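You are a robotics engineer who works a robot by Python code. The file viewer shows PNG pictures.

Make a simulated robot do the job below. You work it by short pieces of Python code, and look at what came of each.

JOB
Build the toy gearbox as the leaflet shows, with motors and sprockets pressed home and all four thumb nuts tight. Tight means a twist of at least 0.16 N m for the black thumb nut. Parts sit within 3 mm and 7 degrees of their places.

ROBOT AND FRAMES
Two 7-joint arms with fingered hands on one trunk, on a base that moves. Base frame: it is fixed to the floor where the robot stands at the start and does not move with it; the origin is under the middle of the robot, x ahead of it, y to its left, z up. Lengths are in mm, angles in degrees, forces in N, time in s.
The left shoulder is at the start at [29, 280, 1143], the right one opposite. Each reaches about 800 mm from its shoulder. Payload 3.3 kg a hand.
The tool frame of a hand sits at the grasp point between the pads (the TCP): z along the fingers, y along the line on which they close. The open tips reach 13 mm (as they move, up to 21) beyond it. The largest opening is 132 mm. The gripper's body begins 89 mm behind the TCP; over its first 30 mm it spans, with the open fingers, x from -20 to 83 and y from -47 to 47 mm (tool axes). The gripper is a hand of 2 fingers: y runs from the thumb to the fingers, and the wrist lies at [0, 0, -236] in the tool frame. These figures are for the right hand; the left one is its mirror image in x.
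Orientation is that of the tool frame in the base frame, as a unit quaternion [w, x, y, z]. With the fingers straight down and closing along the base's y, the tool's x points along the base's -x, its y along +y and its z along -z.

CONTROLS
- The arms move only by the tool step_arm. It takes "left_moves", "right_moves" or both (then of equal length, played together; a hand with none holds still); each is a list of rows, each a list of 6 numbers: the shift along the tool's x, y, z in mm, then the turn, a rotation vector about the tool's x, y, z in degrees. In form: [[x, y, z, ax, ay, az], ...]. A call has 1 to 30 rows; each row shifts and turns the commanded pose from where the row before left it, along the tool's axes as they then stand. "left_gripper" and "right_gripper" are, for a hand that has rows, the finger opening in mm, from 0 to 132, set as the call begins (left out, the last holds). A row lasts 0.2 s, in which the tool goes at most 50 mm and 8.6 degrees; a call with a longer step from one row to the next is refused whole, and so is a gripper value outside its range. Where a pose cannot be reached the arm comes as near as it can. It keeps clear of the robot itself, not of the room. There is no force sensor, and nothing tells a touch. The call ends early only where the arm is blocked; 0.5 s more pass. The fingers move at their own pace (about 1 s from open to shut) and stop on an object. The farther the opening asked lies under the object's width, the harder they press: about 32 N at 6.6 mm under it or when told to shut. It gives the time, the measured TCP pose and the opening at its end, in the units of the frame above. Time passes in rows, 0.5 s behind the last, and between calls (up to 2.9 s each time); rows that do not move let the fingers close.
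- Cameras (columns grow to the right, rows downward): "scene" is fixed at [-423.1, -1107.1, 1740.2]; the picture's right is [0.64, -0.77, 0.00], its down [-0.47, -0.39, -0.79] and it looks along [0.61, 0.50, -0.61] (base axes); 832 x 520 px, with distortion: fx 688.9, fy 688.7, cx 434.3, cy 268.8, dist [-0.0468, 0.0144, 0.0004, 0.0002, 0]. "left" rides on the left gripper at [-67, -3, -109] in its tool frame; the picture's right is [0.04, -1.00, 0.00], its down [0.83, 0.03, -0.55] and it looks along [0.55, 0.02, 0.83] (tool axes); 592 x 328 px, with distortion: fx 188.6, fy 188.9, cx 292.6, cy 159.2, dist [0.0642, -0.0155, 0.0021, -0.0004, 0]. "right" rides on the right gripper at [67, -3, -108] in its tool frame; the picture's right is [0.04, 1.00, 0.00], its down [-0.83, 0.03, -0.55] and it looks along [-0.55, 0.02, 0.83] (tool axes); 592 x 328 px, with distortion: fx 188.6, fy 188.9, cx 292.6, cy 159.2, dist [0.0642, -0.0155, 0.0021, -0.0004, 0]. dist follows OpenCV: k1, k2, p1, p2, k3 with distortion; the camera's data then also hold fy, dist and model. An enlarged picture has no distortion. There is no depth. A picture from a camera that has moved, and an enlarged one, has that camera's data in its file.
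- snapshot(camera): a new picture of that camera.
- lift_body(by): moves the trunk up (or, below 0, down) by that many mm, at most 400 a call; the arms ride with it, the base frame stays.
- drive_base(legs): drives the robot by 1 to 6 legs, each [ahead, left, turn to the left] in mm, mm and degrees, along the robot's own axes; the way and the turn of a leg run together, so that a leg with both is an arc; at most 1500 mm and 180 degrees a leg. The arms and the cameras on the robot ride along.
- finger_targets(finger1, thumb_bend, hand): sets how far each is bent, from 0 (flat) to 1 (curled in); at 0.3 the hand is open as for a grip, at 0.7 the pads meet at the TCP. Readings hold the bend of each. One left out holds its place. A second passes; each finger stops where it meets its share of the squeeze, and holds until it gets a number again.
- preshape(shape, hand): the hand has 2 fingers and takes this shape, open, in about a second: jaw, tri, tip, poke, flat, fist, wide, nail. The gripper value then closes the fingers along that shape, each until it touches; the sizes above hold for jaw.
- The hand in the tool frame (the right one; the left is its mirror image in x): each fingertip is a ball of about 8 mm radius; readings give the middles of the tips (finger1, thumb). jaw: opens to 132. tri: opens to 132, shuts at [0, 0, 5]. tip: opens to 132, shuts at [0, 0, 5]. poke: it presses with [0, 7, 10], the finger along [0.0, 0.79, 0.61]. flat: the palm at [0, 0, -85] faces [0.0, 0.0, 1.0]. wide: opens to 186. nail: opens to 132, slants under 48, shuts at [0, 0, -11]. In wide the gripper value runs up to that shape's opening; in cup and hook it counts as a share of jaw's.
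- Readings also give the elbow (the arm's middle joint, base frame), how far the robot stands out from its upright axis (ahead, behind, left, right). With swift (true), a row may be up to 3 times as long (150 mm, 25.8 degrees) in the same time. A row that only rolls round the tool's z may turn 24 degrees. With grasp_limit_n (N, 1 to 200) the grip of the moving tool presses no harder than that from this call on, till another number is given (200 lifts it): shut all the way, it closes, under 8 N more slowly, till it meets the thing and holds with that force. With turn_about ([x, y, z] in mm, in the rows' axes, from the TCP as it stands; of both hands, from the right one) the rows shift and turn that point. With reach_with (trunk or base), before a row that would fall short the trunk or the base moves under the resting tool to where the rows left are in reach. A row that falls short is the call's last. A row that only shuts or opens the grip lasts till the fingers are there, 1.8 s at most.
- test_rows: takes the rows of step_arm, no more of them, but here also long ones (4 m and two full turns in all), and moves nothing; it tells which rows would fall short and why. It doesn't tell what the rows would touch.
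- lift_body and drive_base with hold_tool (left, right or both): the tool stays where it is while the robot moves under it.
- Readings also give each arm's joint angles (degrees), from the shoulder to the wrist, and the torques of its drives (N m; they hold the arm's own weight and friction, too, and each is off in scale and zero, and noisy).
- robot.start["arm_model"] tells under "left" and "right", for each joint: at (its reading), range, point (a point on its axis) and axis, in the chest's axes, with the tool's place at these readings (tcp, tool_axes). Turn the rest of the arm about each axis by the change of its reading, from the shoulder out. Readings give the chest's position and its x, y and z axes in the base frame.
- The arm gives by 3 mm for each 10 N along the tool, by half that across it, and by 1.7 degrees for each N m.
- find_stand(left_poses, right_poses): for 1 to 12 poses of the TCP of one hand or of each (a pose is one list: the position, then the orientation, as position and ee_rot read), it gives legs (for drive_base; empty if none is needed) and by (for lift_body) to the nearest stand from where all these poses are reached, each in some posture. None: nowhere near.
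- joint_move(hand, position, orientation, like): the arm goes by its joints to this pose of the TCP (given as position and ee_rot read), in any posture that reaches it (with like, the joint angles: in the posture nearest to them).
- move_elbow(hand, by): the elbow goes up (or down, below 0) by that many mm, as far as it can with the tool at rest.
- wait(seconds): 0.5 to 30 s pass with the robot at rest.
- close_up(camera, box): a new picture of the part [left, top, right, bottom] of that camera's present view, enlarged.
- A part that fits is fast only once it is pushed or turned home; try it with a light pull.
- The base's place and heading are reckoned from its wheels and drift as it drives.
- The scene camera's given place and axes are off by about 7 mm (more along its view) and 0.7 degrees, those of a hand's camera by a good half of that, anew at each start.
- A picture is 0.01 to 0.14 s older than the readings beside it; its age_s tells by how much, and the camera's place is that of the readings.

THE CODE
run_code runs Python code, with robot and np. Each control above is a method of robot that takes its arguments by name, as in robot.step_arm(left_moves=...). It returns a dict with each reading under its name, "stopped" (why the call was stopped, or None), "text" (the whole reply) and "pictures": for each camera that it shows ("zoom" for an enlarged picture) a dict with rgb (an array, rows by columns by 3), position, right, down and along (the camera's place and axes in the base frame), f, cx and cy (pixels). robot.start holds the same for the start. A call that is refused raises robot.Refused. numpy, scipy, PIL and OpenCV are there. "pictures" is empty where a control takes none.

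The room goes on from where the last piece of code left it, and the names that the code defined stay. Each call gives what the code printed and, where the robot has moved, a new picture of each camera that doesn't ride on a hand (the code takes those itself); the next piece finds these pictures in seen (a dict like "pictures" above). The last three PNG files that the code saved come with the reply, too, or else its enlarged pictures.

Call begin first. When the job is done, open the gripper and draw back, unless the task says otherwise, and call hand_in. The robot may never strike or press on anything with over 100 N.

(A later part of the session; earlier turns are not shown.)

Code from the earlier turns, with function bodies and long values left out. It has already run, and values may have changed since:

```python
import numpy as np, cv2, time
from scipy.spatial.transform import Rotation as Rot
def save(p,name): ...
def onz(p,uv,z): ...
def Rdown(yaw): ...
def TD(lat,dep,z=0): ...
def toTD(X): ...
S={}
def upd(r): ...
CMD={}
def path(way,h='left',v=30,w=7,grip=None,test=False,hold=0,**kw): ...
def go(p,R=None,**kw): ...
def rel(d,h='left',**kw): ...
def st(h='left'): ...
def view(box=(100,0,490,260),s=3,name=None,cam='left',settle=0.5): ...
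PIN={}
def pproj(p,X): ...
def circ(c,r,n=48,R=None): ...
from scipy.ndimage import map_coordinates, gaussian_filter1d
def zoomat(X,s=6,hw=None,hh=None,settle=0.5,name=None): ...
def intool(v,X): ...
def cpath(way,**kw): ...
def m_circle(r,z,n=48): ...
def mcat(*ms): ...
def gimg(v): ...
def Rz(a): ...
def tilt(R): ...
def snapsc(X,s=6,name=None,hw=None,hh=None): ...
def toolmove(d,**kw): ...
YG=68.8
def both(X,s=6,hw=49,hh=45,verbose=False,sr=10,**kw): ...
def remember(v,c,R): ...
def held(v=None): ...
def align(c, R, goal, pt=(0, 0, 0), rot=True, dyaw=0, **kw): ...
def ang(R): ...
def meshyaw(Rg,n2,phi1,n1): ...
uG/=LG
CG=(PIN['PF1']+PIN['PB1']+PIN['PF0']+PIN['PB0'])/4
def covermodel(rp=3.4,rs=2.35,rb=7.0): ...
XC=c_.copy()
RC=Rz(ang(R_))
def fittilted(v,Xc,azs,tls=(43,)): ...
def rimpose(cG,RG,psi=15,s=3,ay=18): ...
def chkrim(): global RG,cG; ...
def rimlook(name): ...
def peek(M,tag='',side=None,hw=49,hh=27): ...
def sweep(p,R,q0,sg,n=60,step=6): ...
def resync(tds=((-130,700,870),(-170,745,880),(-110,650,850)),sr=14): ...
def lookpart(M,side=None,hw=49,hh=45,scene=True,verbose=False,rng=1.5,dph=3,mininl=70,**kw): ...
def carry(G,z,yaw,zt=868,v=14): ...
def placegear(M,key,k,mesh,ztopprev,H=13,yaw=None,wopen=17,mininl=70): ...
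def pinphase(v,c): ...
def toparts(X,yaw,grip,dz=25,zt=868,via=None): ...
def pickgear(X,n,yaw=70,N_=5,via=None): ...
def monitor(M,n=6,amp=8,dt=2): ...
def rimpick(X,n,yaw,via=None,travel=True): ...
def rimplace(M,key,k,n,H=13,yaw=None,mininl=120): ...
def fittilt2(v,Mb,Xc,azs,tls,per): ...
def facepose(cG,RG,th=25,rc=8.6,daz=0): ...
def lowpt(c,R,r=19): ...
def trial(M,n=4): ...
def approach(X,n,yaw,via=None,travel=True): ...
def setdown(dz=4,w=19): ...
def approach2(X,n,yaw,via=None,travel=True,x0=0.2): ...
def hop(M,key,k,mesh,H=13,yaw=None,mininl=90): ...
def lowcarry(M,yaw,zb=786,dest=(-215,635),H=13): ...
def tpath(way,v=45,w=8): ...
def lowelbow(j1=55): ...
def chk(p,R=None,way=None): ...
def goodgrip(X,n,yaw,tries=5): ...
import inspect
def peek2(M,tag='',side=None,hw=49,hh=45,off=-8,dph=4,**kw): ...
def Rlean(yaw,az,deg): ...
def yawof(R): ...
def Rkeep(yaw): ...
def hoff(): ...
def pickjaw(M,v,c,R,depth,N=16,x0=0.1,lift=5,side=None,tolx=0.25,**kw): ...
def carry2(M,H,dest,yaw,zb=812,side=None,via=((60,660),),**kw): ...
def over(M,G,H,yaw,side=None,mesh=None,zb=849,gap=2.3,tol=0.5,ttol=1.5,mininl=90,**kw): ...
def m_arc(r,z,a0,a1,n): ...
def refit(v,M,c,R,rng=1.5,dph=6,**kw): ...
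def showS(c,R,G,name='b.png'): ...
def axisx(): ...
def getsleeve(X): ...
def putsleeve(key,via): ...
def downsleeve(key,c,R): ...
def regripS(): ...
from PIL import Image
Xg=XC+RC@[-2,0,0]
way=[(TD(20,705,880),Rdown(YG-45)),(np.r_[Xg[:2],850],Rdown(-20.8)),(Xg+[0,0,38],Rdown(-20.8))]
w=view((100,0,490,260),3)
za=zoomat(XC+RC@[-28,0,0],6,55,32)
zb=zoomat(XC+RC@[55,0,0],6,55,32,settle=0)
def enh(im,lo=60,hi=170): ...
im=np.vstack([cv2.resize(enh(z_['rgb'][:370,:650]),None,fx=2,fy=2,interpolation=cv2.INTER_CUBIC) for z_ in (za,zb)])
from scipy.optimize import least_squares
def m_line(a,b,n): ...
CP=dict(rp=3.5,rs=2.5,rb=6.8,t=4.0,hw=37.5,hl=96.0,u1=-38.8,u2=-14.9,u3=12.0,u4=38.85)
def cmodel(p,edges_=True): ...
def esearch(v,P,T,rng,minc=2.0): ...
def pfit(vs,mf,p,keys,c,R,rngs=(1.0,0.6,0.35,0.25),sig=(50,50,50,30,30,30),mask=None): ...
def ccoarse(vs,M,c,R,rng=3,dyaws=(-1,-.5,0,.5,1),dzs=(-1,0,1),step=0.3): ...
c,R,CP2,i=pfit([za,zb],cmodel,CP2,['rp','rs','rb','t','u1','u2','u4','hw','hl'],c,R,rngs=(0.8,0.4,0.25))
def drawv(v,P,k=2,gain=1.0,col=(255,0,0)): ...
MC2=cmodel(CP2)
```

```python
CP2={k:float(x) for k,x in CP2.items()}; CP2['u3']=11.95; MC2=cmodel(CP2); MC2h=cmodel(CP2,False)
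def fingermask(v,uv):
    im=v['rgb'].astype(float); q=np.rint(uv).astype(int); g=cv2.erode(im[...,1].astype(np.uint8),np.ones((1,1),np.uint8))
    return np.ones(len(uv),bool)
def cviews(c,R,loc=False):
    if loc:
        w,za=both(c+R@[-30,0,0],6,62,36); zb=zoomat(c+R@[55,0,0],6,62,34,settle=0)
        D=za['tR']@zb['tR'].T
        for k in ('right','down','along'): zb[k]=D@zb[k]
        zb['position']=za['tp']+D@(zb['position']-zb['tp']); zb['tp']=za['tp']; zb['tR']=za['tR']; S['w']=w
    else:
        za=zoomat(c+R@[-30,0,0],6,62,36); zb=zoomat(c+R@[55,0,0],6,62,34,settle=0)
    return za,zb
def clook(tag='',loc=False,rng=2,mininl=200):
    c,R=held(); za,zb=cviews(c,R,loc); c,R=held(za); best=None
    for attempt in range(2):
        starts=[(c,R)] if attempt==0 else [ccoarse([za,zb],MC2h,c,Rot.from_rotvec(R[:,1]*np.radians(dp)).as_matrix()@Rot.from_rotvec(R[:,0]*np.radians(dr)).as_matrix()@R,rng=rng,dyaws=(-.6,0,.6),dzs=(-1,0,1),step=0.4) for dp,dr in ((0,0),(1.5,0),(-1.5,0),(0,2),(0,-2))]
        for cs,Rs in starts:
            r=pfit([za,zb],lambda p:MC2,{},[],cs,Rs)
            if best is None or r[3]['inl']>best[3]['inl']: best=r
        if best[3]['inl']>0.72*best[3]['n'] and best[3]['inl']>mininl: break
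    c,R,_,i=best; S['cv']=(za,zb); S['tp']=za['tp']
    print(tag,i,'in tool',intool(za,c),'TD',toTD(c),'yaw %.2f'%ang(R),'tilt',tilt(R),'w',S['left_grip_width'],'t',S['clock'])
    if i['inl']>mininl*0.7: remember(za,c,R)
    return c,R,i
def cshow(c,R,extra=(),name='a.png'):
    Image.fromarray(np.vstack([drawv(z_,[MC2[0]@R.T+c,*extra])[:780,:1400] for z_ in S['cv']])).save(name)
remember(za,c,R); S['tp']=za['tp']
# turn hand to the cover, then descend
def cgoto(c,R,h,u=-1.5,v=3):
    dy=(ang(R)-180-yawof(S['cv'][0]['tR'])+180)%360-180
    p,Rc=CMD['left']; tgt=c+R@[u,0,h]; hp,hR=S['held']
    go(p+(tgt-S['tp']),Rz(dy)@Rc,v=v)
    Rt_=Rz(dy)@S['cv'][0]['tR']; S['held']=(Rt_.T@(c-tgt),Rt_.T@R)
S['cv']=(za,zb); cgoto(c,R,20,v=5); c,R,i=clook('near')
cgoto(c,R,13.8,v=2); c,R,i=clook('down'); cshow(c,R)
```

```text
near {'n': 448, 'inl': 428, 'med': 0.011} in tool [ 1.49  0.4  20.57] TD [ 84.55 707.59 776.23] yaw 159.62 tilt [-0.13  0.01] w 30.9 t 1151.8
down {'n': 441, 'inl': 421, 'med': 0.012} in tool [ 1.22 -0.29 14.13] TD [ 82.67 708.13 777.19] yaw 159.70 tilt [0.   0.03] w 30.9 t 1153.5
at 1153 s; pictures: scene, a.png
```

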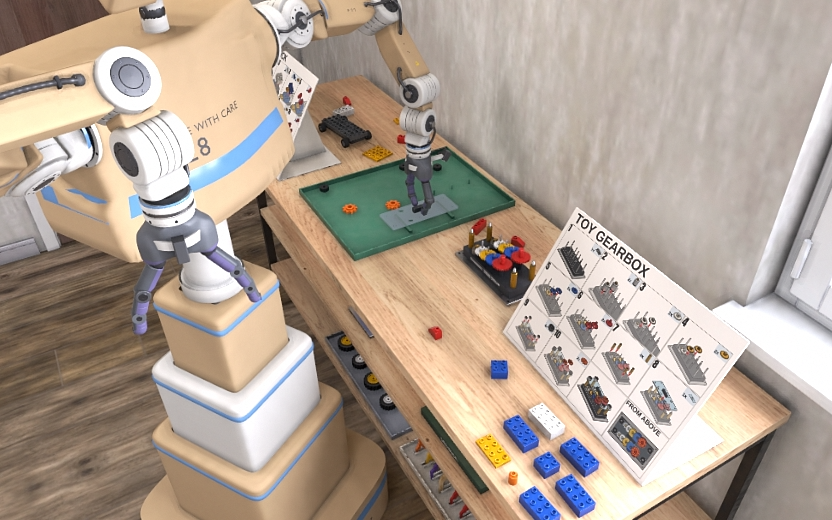

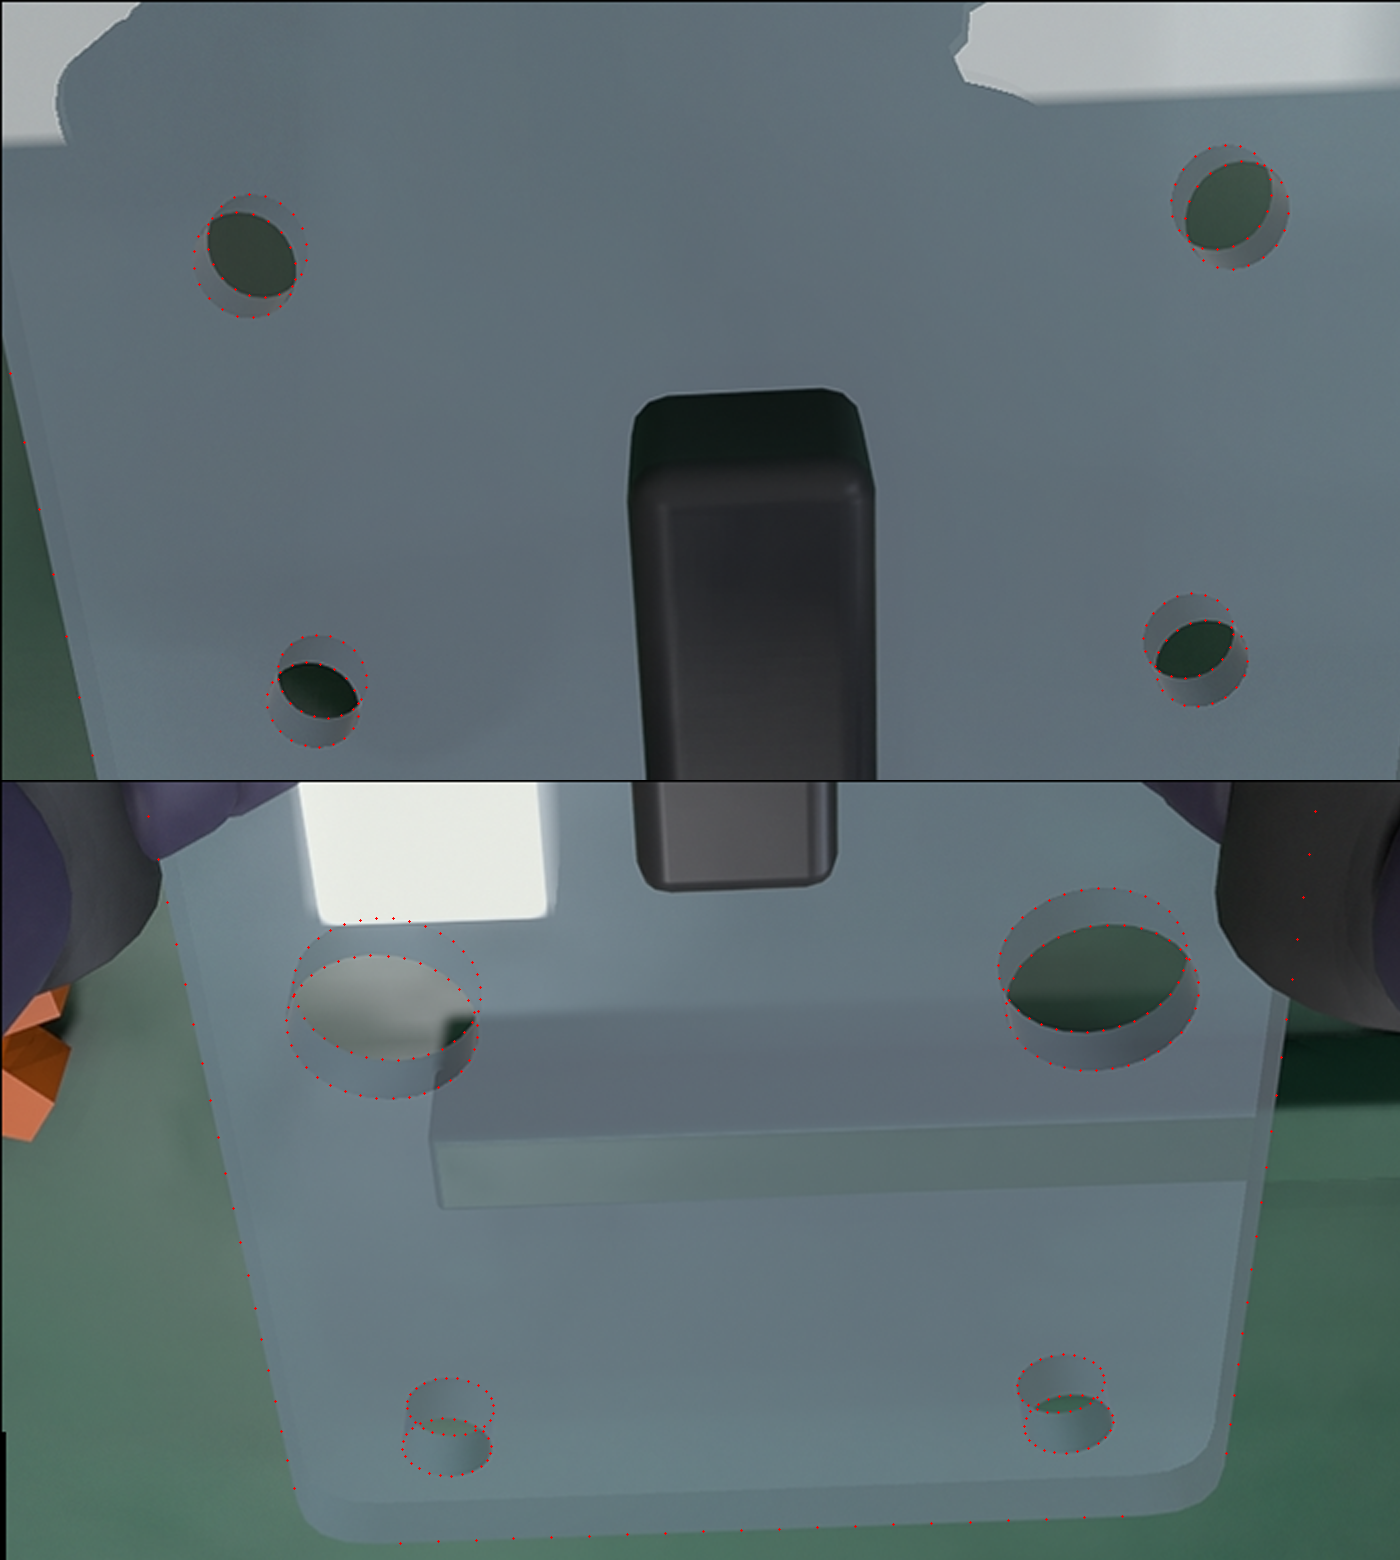

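```python
za=S['cv'][0]; b=R.T@(onz(za,np.array([742,392])/2,c[2])-c); print('near bottom',b)
for hh in (10,12,14,16): print(hh,R.T@(onz(za,np.array([752,466])/2,c[2]+hh-2)-c),R.T@(onz(za,np.array([752,500])/2,c[2]+hh)-c))
toolmove([0,0,0],grip=0,grasp_limit_n=20); upd(robot.wait(seconds=0.5)); c,R,i=clook('closed'); print(S['left_fingertips'])
rel([0,0,6],v=2); c,R,i=clook('lifted')
p,R0=CMD['left']; path([(p+TD(6,0),Rz(6)@R0),(p,R0)],v=6); upd(robot.wait(seconds=2)); c,R,i=clook('tested'); cshow(c,R)
```

```text
near bottom [-31.3   -0.1    0.02]
10 [-30.     0.18   8.01] [-28.97   0.1   10.01]
12 [-30.66   0.16  10.01] [-29.66   0.07  12.01]
14 [-31.32   0.13  12.02] [-30.35   0.05  14.01]
16 [-31.97   0.11  14.02] [-31.04   0.02  16.01]
closed {'n': 399, 'inl': 380, 'med': 0.011} in tool [ 1.27 -0.53 13.22] TD [ 82.42 708.12 778.01] yaw 159.61 tilt [1.36 0.18] w 9.2 t 1156.2
[[-0.3, 11.1, 4.9], [-0.3, -11.3, 3.6]]
lifted {'n': 399, 'inl': 380, 'med': 0.011} in tool [ 1.28 -0.54 13.21] TD [ 83.61 708.48 781.86] yaw 159.60 tilt [1.32 0.23] w 9.2 t 1157.4
tested {'n': 401, 'inl': 382, 'med': 0.011} in tool [ 1.27 -0.54 13.21] TD [ 82.38 708.33 784.08] yaw 160.13 tilt [1.22 0.38] w 9.2 t 1160.8
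at 1161 s; pictures: scene, a.png
```

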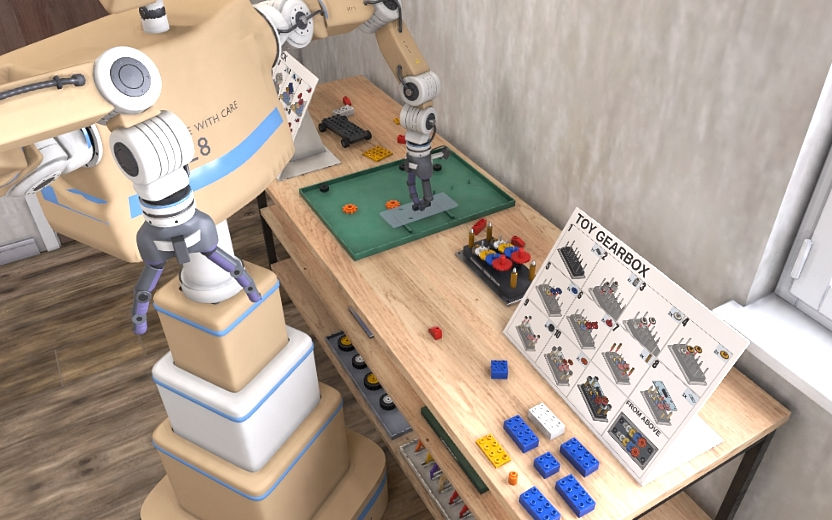

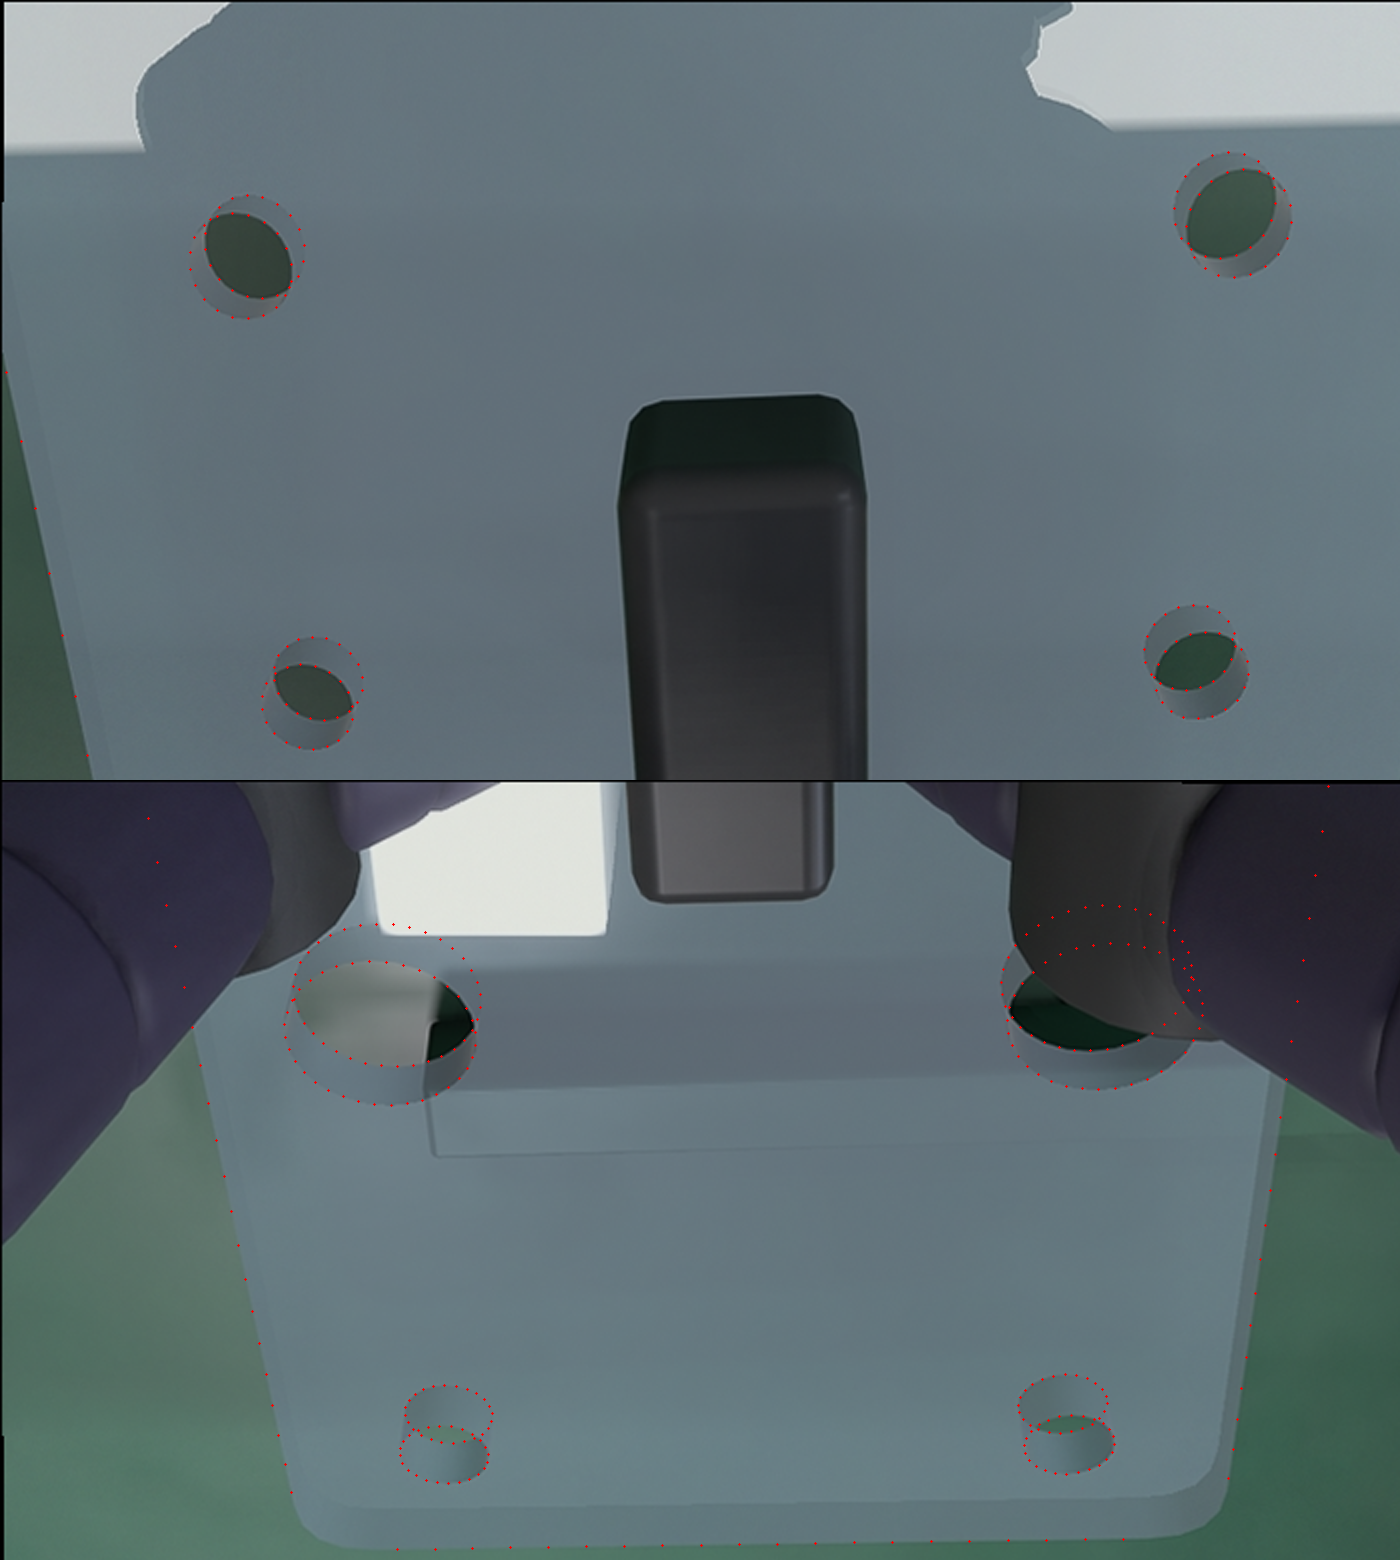

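```python
print(toTD(CG), np.degrees(np.arctan2(uG[1],uG[0])))
p=CMD['left'][0]; y0=yawof(CMD['left'][1])
way=[(np.r_[p[:2],820],None),(TD(70,680,820),Rkeep(y0+45)),(TD(40,640,820),Rkeep(YG)),(TD(-212,635,820),Rkeep(YG))]
print(tpath(way)); cpath(way,v=16,w=5); st(); c,R,i=clook('carried'); assert i['inl']>200 and np.abs(tilt(R)).max()<3
p=CMD['left'][0]; way=[(np.r_[p[:2],876],None),(np.r_[CG[:2]-1.3*uG[:2],876],None)]
cpath(way,v=12); st(); c,R,i=clook('over',loc=True); cshow(c,R); save(S['w'],'b.png')
```

```text
[-214.38  747.76  841.47] -111.19410641865214
every row is in reach
left p [ 526.4 -414.4  819.3] TD [-211.59  635.65  819.3 ] yaw 68.8 err [ 0.75  0.17 -0.7   0.06 -0.09  0.01] w 9.4 q [55.8, 41.9, -76.6, 78.2, -73.6, -22.2, -1.8] chz 1310.6 t 1168.8
carried {'n': 431, 'inl': 406, 'med': 0.013} in tool [ 1.27 -0.56 13.29] TD [-213.12  635.84  806.49] yaw -111.28 tilt [ 0.19 -1.61] w 9.4 t 1169.3
left p [ 631.4 -453.7  875.2] TD [-213.    747.76  875.2 ] yaw 68.8 err [ 0.    0.09 -0.8   0.03  0.16  0.01] w 9.4 q [75.1, 43.7, -95.1, 58.0, -70.7, -1.0, -17.1] chz 1312.4 t 1172.6
over {'n': 422, 'inl': 406, 'med': 0.01} in tool [ 1.32 -0.58 13.32] TD [-214.21  749.26  862.09] yaw -111.33 tilt [ 0.23 -1.77] w 9.4 t 1173.1
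at 1173 s; pictures: scene, a.png, b.png
```

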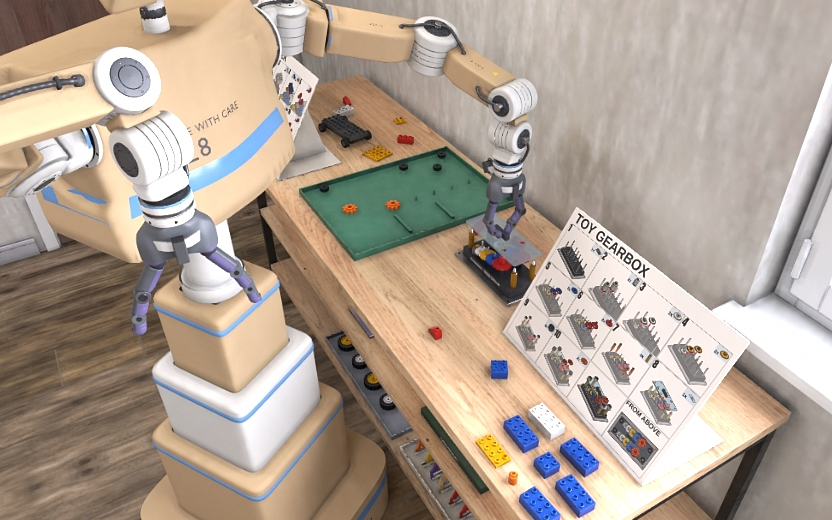

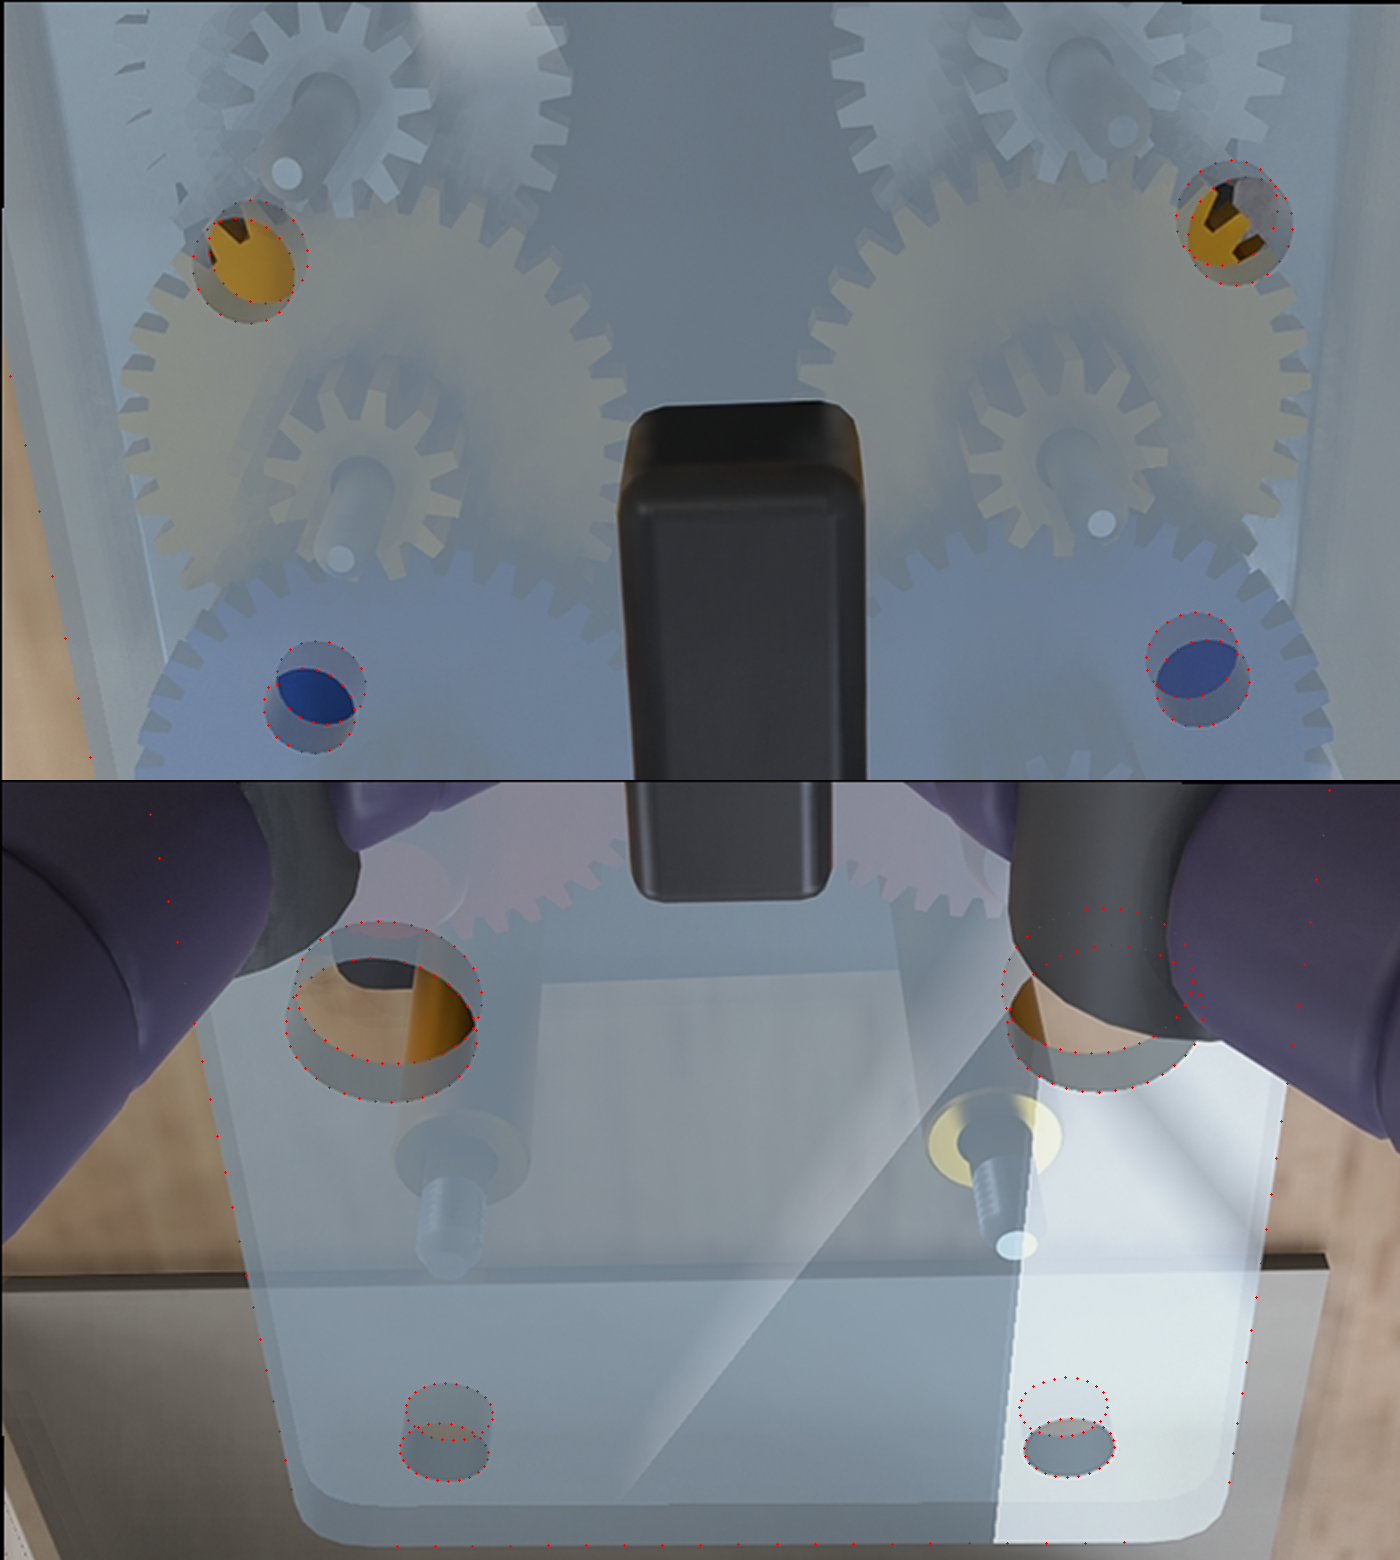

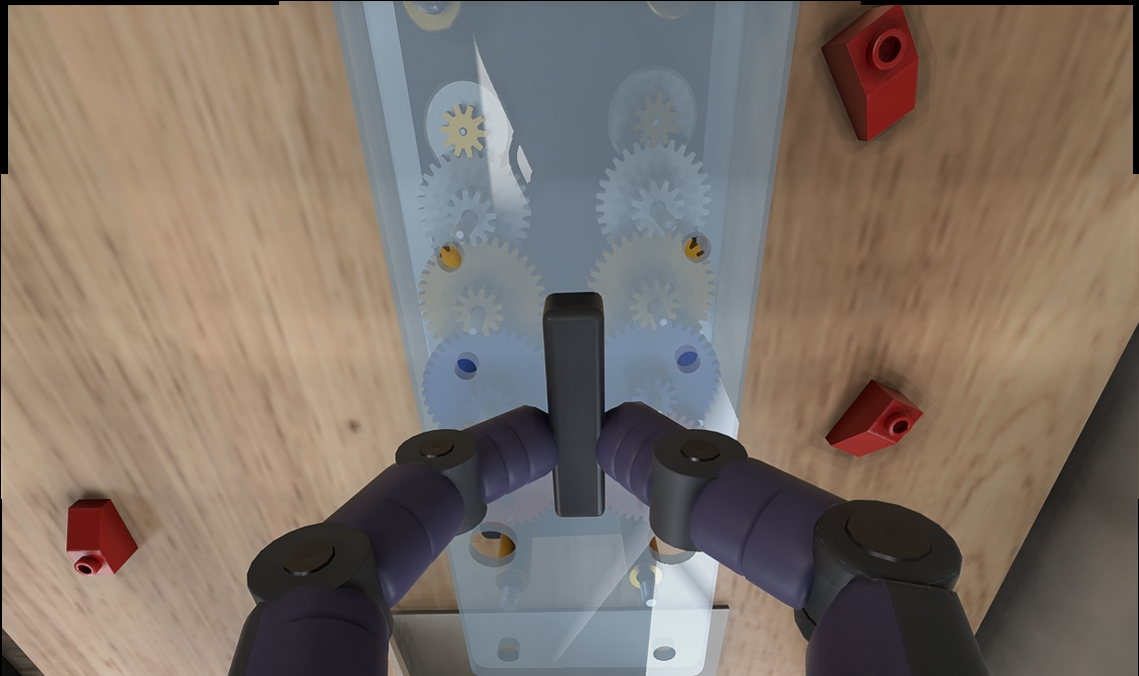

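```python
YC=np.degrees(np.arctan2(uG[1],uG[0]))
TIPS=np.vstack([circ(PIN[k],1.8 if k[0]=='P' else 0.92,12) for k in PIN if k[0] in 'PFB' and k not in ('F4','B4')]+[circ(np.r_[PIN[k][:2],844.8],4.78,24) for k in ('F4','B4')])
def calign(c,R,zb,v=3,rot=True,w=2):
    align(c,R,np.r_[CG[:2],zb],(0,0,-4),rot=rot,dyaw=(YC-ang(R)+180)%360-180,v=v,w=w)
def crep(c,R):
    out=[]
    for k,u,s in (('PF0',-83.6,-1),('PB0',-83.6,1),('PF1',83.6,-1),('PB1',83.6,1)):
        h=min([c+R@[u,q*24.9,-4] for q in (1,-1)],key=lambda h:np.linalg.norm((h-PIN[k])[:2])); out.append(np.r_[toTD(h-PIN[k])[:2],h[2]])
    print('  holes-posts',np.round(out,2).tolist()); return np.array(out)
for it in range(4):
    calign(c,R,848); c,R,i=clook('al',loc=True); d=crep(c,R)
    if np.hypot(d[:,0],d[:,1]).max()<0.55 and np.ptp(d[:,2])<1.0: break
cshow(c,R,[TIPS]); sc=snapsc(c,hw=50,hh=40); Image.fromarray(drawv(sc,[MC2[0][::2]@R.T+c,TIPS],k=2)).save('b.png')
```

```text
al {'n': 423, 'inl': 410, 'med': 0.01} in tool [ 1.33 -0.59 13.33] TD [-214.34  747.32  851.62] yaw -111.37 tilt [-0.08 -0.25] w 9.4 t 1174.9
  holes-posts [[0.09, -0.16, 847.64], [-0.07, -0.17, 847.85], [0.19, -0.71, 847.39], [-0.03, -0.65, 847.6]]
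al {'n': 423, 'inl': 407, 'med': 0.009} in tool [ 1.32 -0.59 13.33] TD [-214.22  748.1   851.65] yaw -110.89 tilt [0.04 0.5 ] w 9.4 t 1175.8
  holes-posts [[0.0, -0.14, 847.8], [0.27, -0.15, 847.37], [0.08, 0.72, 847.94], [0.27, 0.8, 847.5]]
al {'n': 419, 'inl': 404, 'med': 0.01} in tool [ 1.33 -0.59 13.33] TD [-214.48  746.87  852.61] yaw -111.38 tilt [-0.16 -0.15] w 9.4 t 1176.8
  holes-posts [[-0.04, -0.6, 848.79], [-0.21, -0.62, 848.92], [0.06, -1.17, 848.31], [-0.17, -1.11, 848.44]]
al {'n': 422, 'inl': 407, 'med': 0.01} in tool [ 1.32 -0.59 13.33] TD [-214.21  747.91  851.6 ] yaw -111.40 tilt [-0.16 -0.15] w 9.4 t 1177.7
  holes-posts [[0.24, 0.46, 847.78], [0.06, 0.45, 847.9], [0.35, -0.17, 847.29], [0.1, -0.1, 847.41]]
at 1178 s; pictures: scene, a.png, b.png
```

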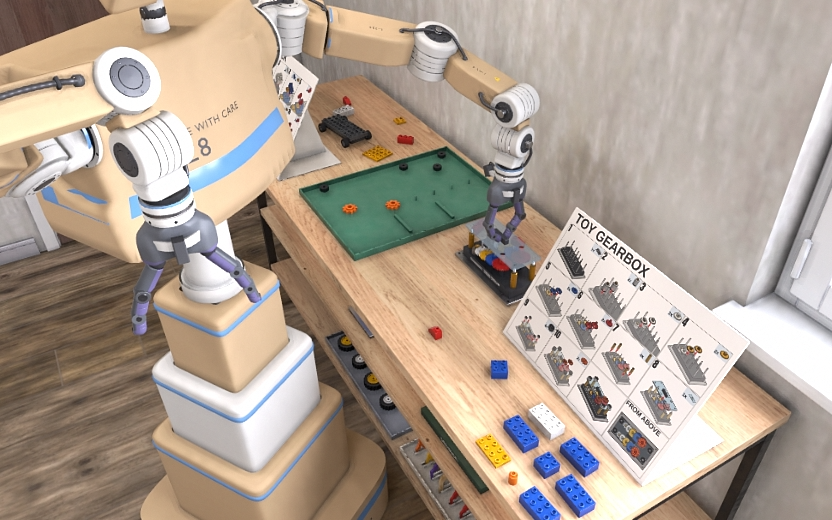

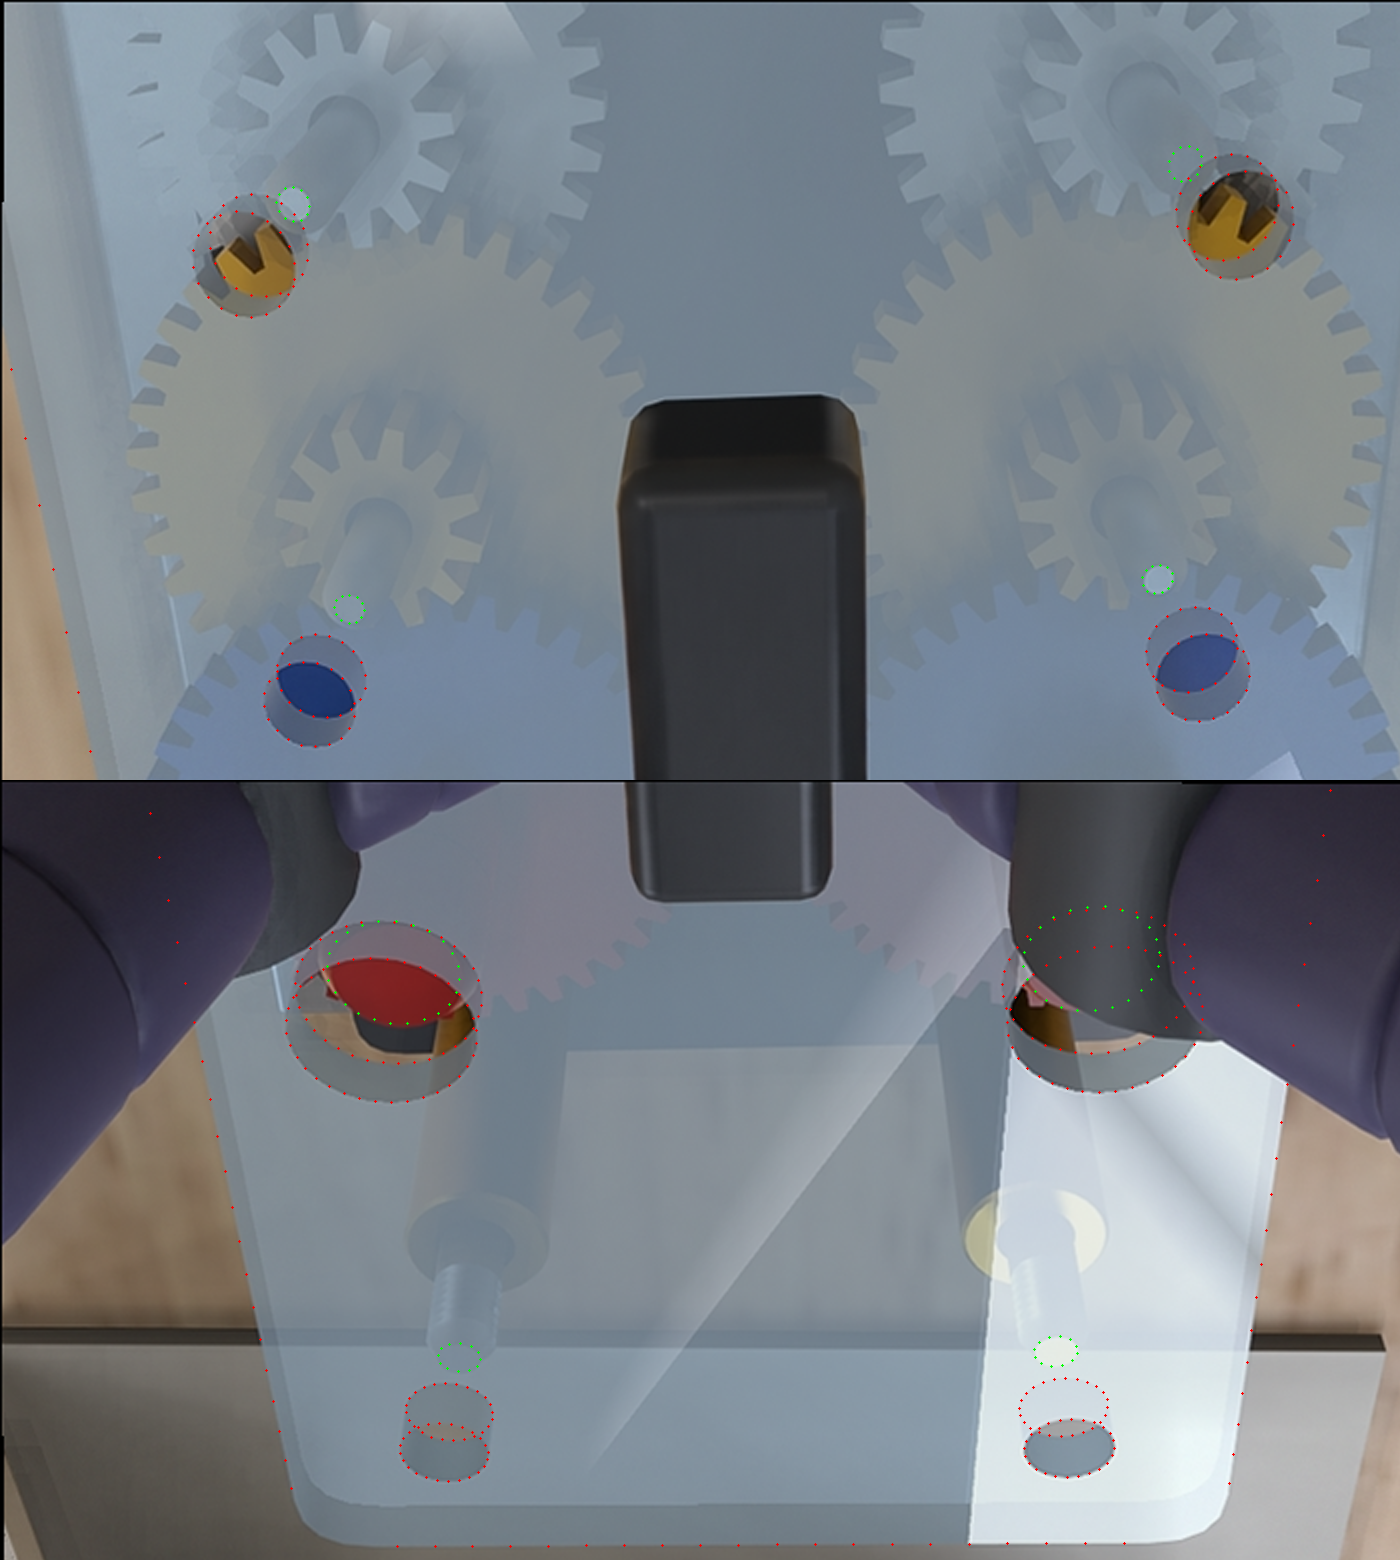

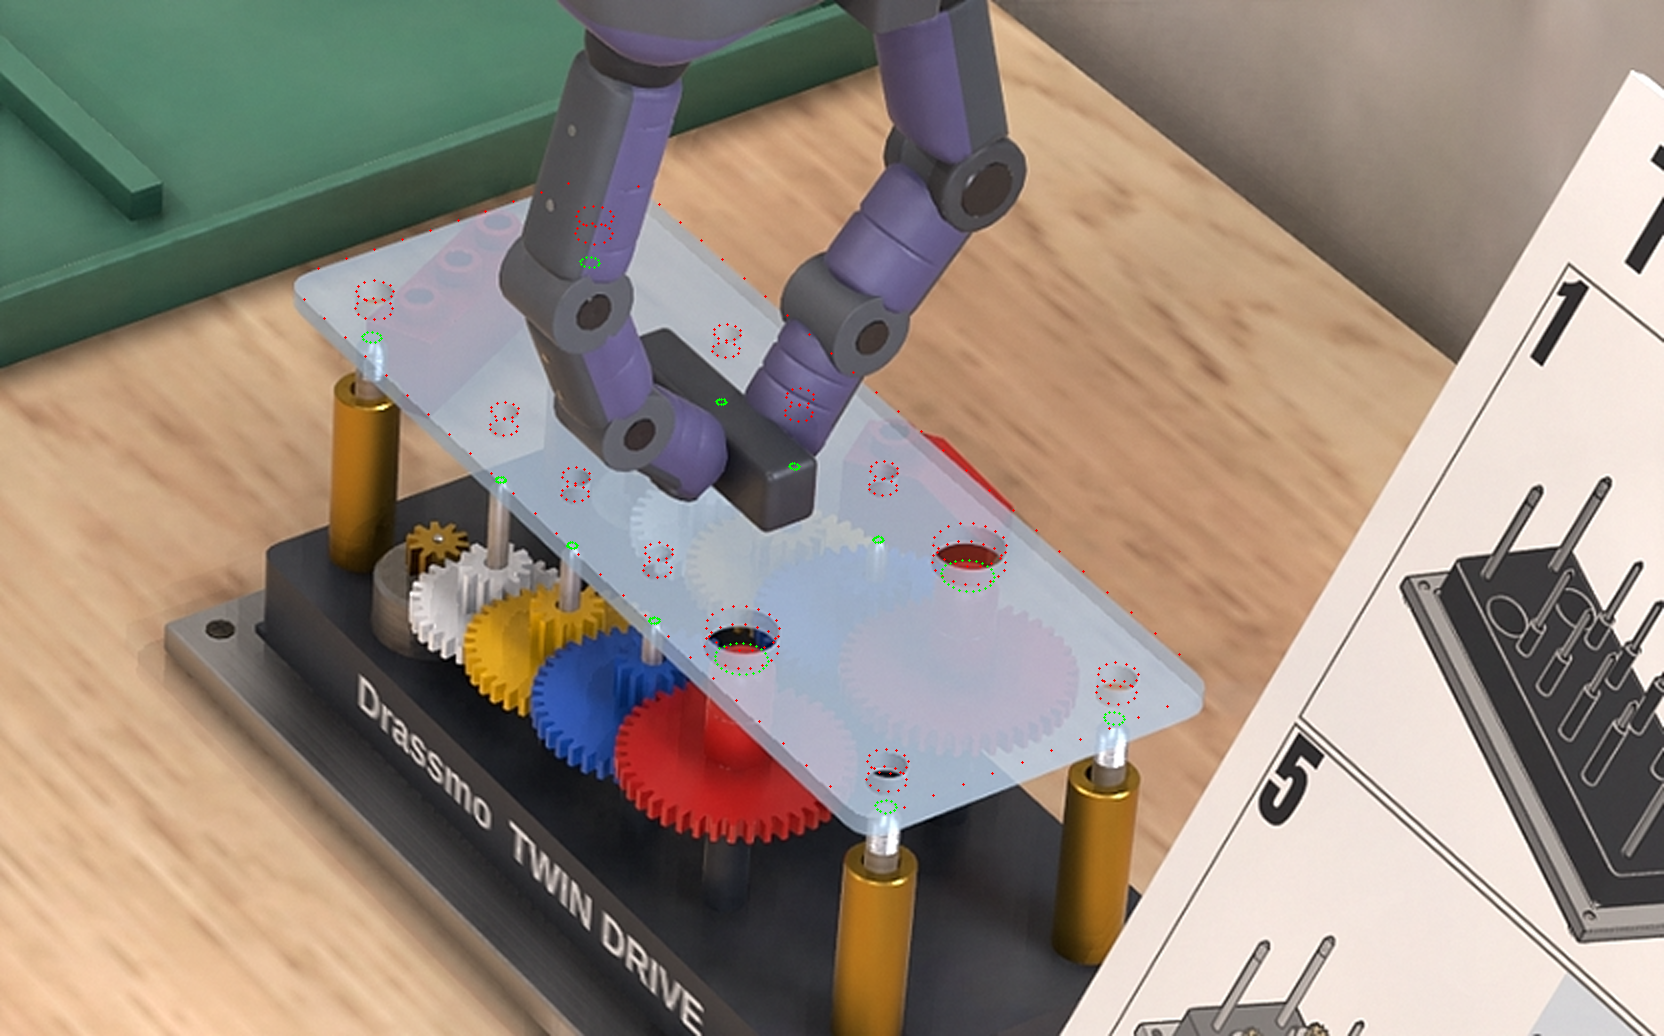

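```python
def cstep(c,R,zb,g=0.5):
    b=c+R@[0,0,-4]; goal=np.r_[b[:2]+g*(CG[:2]-b[:2]),zb]
    align(c,R,goal,(0,0,-4),rot=False,dyaw=g*((YC-ang(R)+180)%360-180),v=1.5,w=2)
    c,R,i=clook('z%.1f'%zb,loc=True); d=crep(c,R); print('  tp-cmd',toTD(S['tp']-CMD['left'][0]))
    if abs(d[:,2].mean()-zb)>1.3 or np.abs(tilt(R)).max()>1.6 or i['inl']<200: cshow(c,R,[TIPS]); raise RuntimeError('not following')
    return c,R
for zb in (843,839,835,832,830.2): c,R=cstep(c,R,zb)
cshow(c,R,[TIPS]); sc=snapsc(c,hw=50,hh=40); Image.fromarray(drawv(sc,[],k=2)).save('b.png')
```

```text
z843.0 {'n': 423, 'inl': 396, 'med': 0.011} in tool [ 1.33 -0.59 13.35] TD [-214.16  748.1   847.58] yaw -110.87 tilt [-0.18 -0.1 ] w 9.4 t 1179.5
  holes-posts [[0.08, -0.12, 843.8], [0.36, -0.13, 843.88], [0.15, 0.78, 843.27], [0.36, 0.86, 843.36]]
  tp-cmd [ 0.55  0.38 -0.5 ]
z839.0 {'n': 392, 'inl': 352, 'med': 0.013} in tool [ 1.33 -0.59 13.34] TD [-213.87  747.57  843.72] yaw -110.95 tilt [-0.23 -0.1 ] w 9.4 t 1181.6
  holes-posts [[0.4, -0.54, 840.03], [0.61, -0.55, 840.11], [0.47, 0.14, 839.34], [0.62, 0.21, 839.42]]
  tp-cmd [0.95 0.03 0.22]
z835.0 {'n': 374, 'inl': 338, 'med': 0.012} in tool [ 1.32 -0.59 13.35] TD [-214.58  748.07  838.96] yaw -111.33 tilt [ 0.02 -0.45] w 9.4 t 1183.1
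  holes-posts [[-0.18, 0.55, 834.74], [-0.3, 0.53, 835.14], [-0.07, 0.11, 834.78], [-0.26, 0.18, 835.17]]
  tp-cmd [0.54 0.36 0.19]
z832.0 {'n': 383, 'inl': 332, 'med': 0.015} in tool [ 1.33 -0.59 13.33] TD [-214.81  747.7   835.59] yaw -111.32 tilt [ 0.03 -0.47] w 9.4 t 1184.4
  holes-posts [[-0.4, 0.17, 831.35], [-0.51, 0.15, 831.77], [-0.31, -0.23, 831.41], [-0.48, -0.17, 831.82]]
  tp-cmd [ 0.23  0.17 -0.25]
z830.2 {'n': 383, 'inl': 311, 'med': 0.016} in tool [ 1.32 -0.59 13.33] TD [-214.15  747.75  834.39] yaw -111.32 tilt [ 0.01 -0.49] w 9.4 t 1185.6
  holes-posts [[0.26, 0.22, 830.18], [0.15, 0.2, 830.61], [0.36, -0.18, 830.17], [0.18, -0.12, 830.6]]
  tp-cmd [ 0.66  0.21 -0.06]
at 1186 s; pictures: scene, a.png, b.png
```

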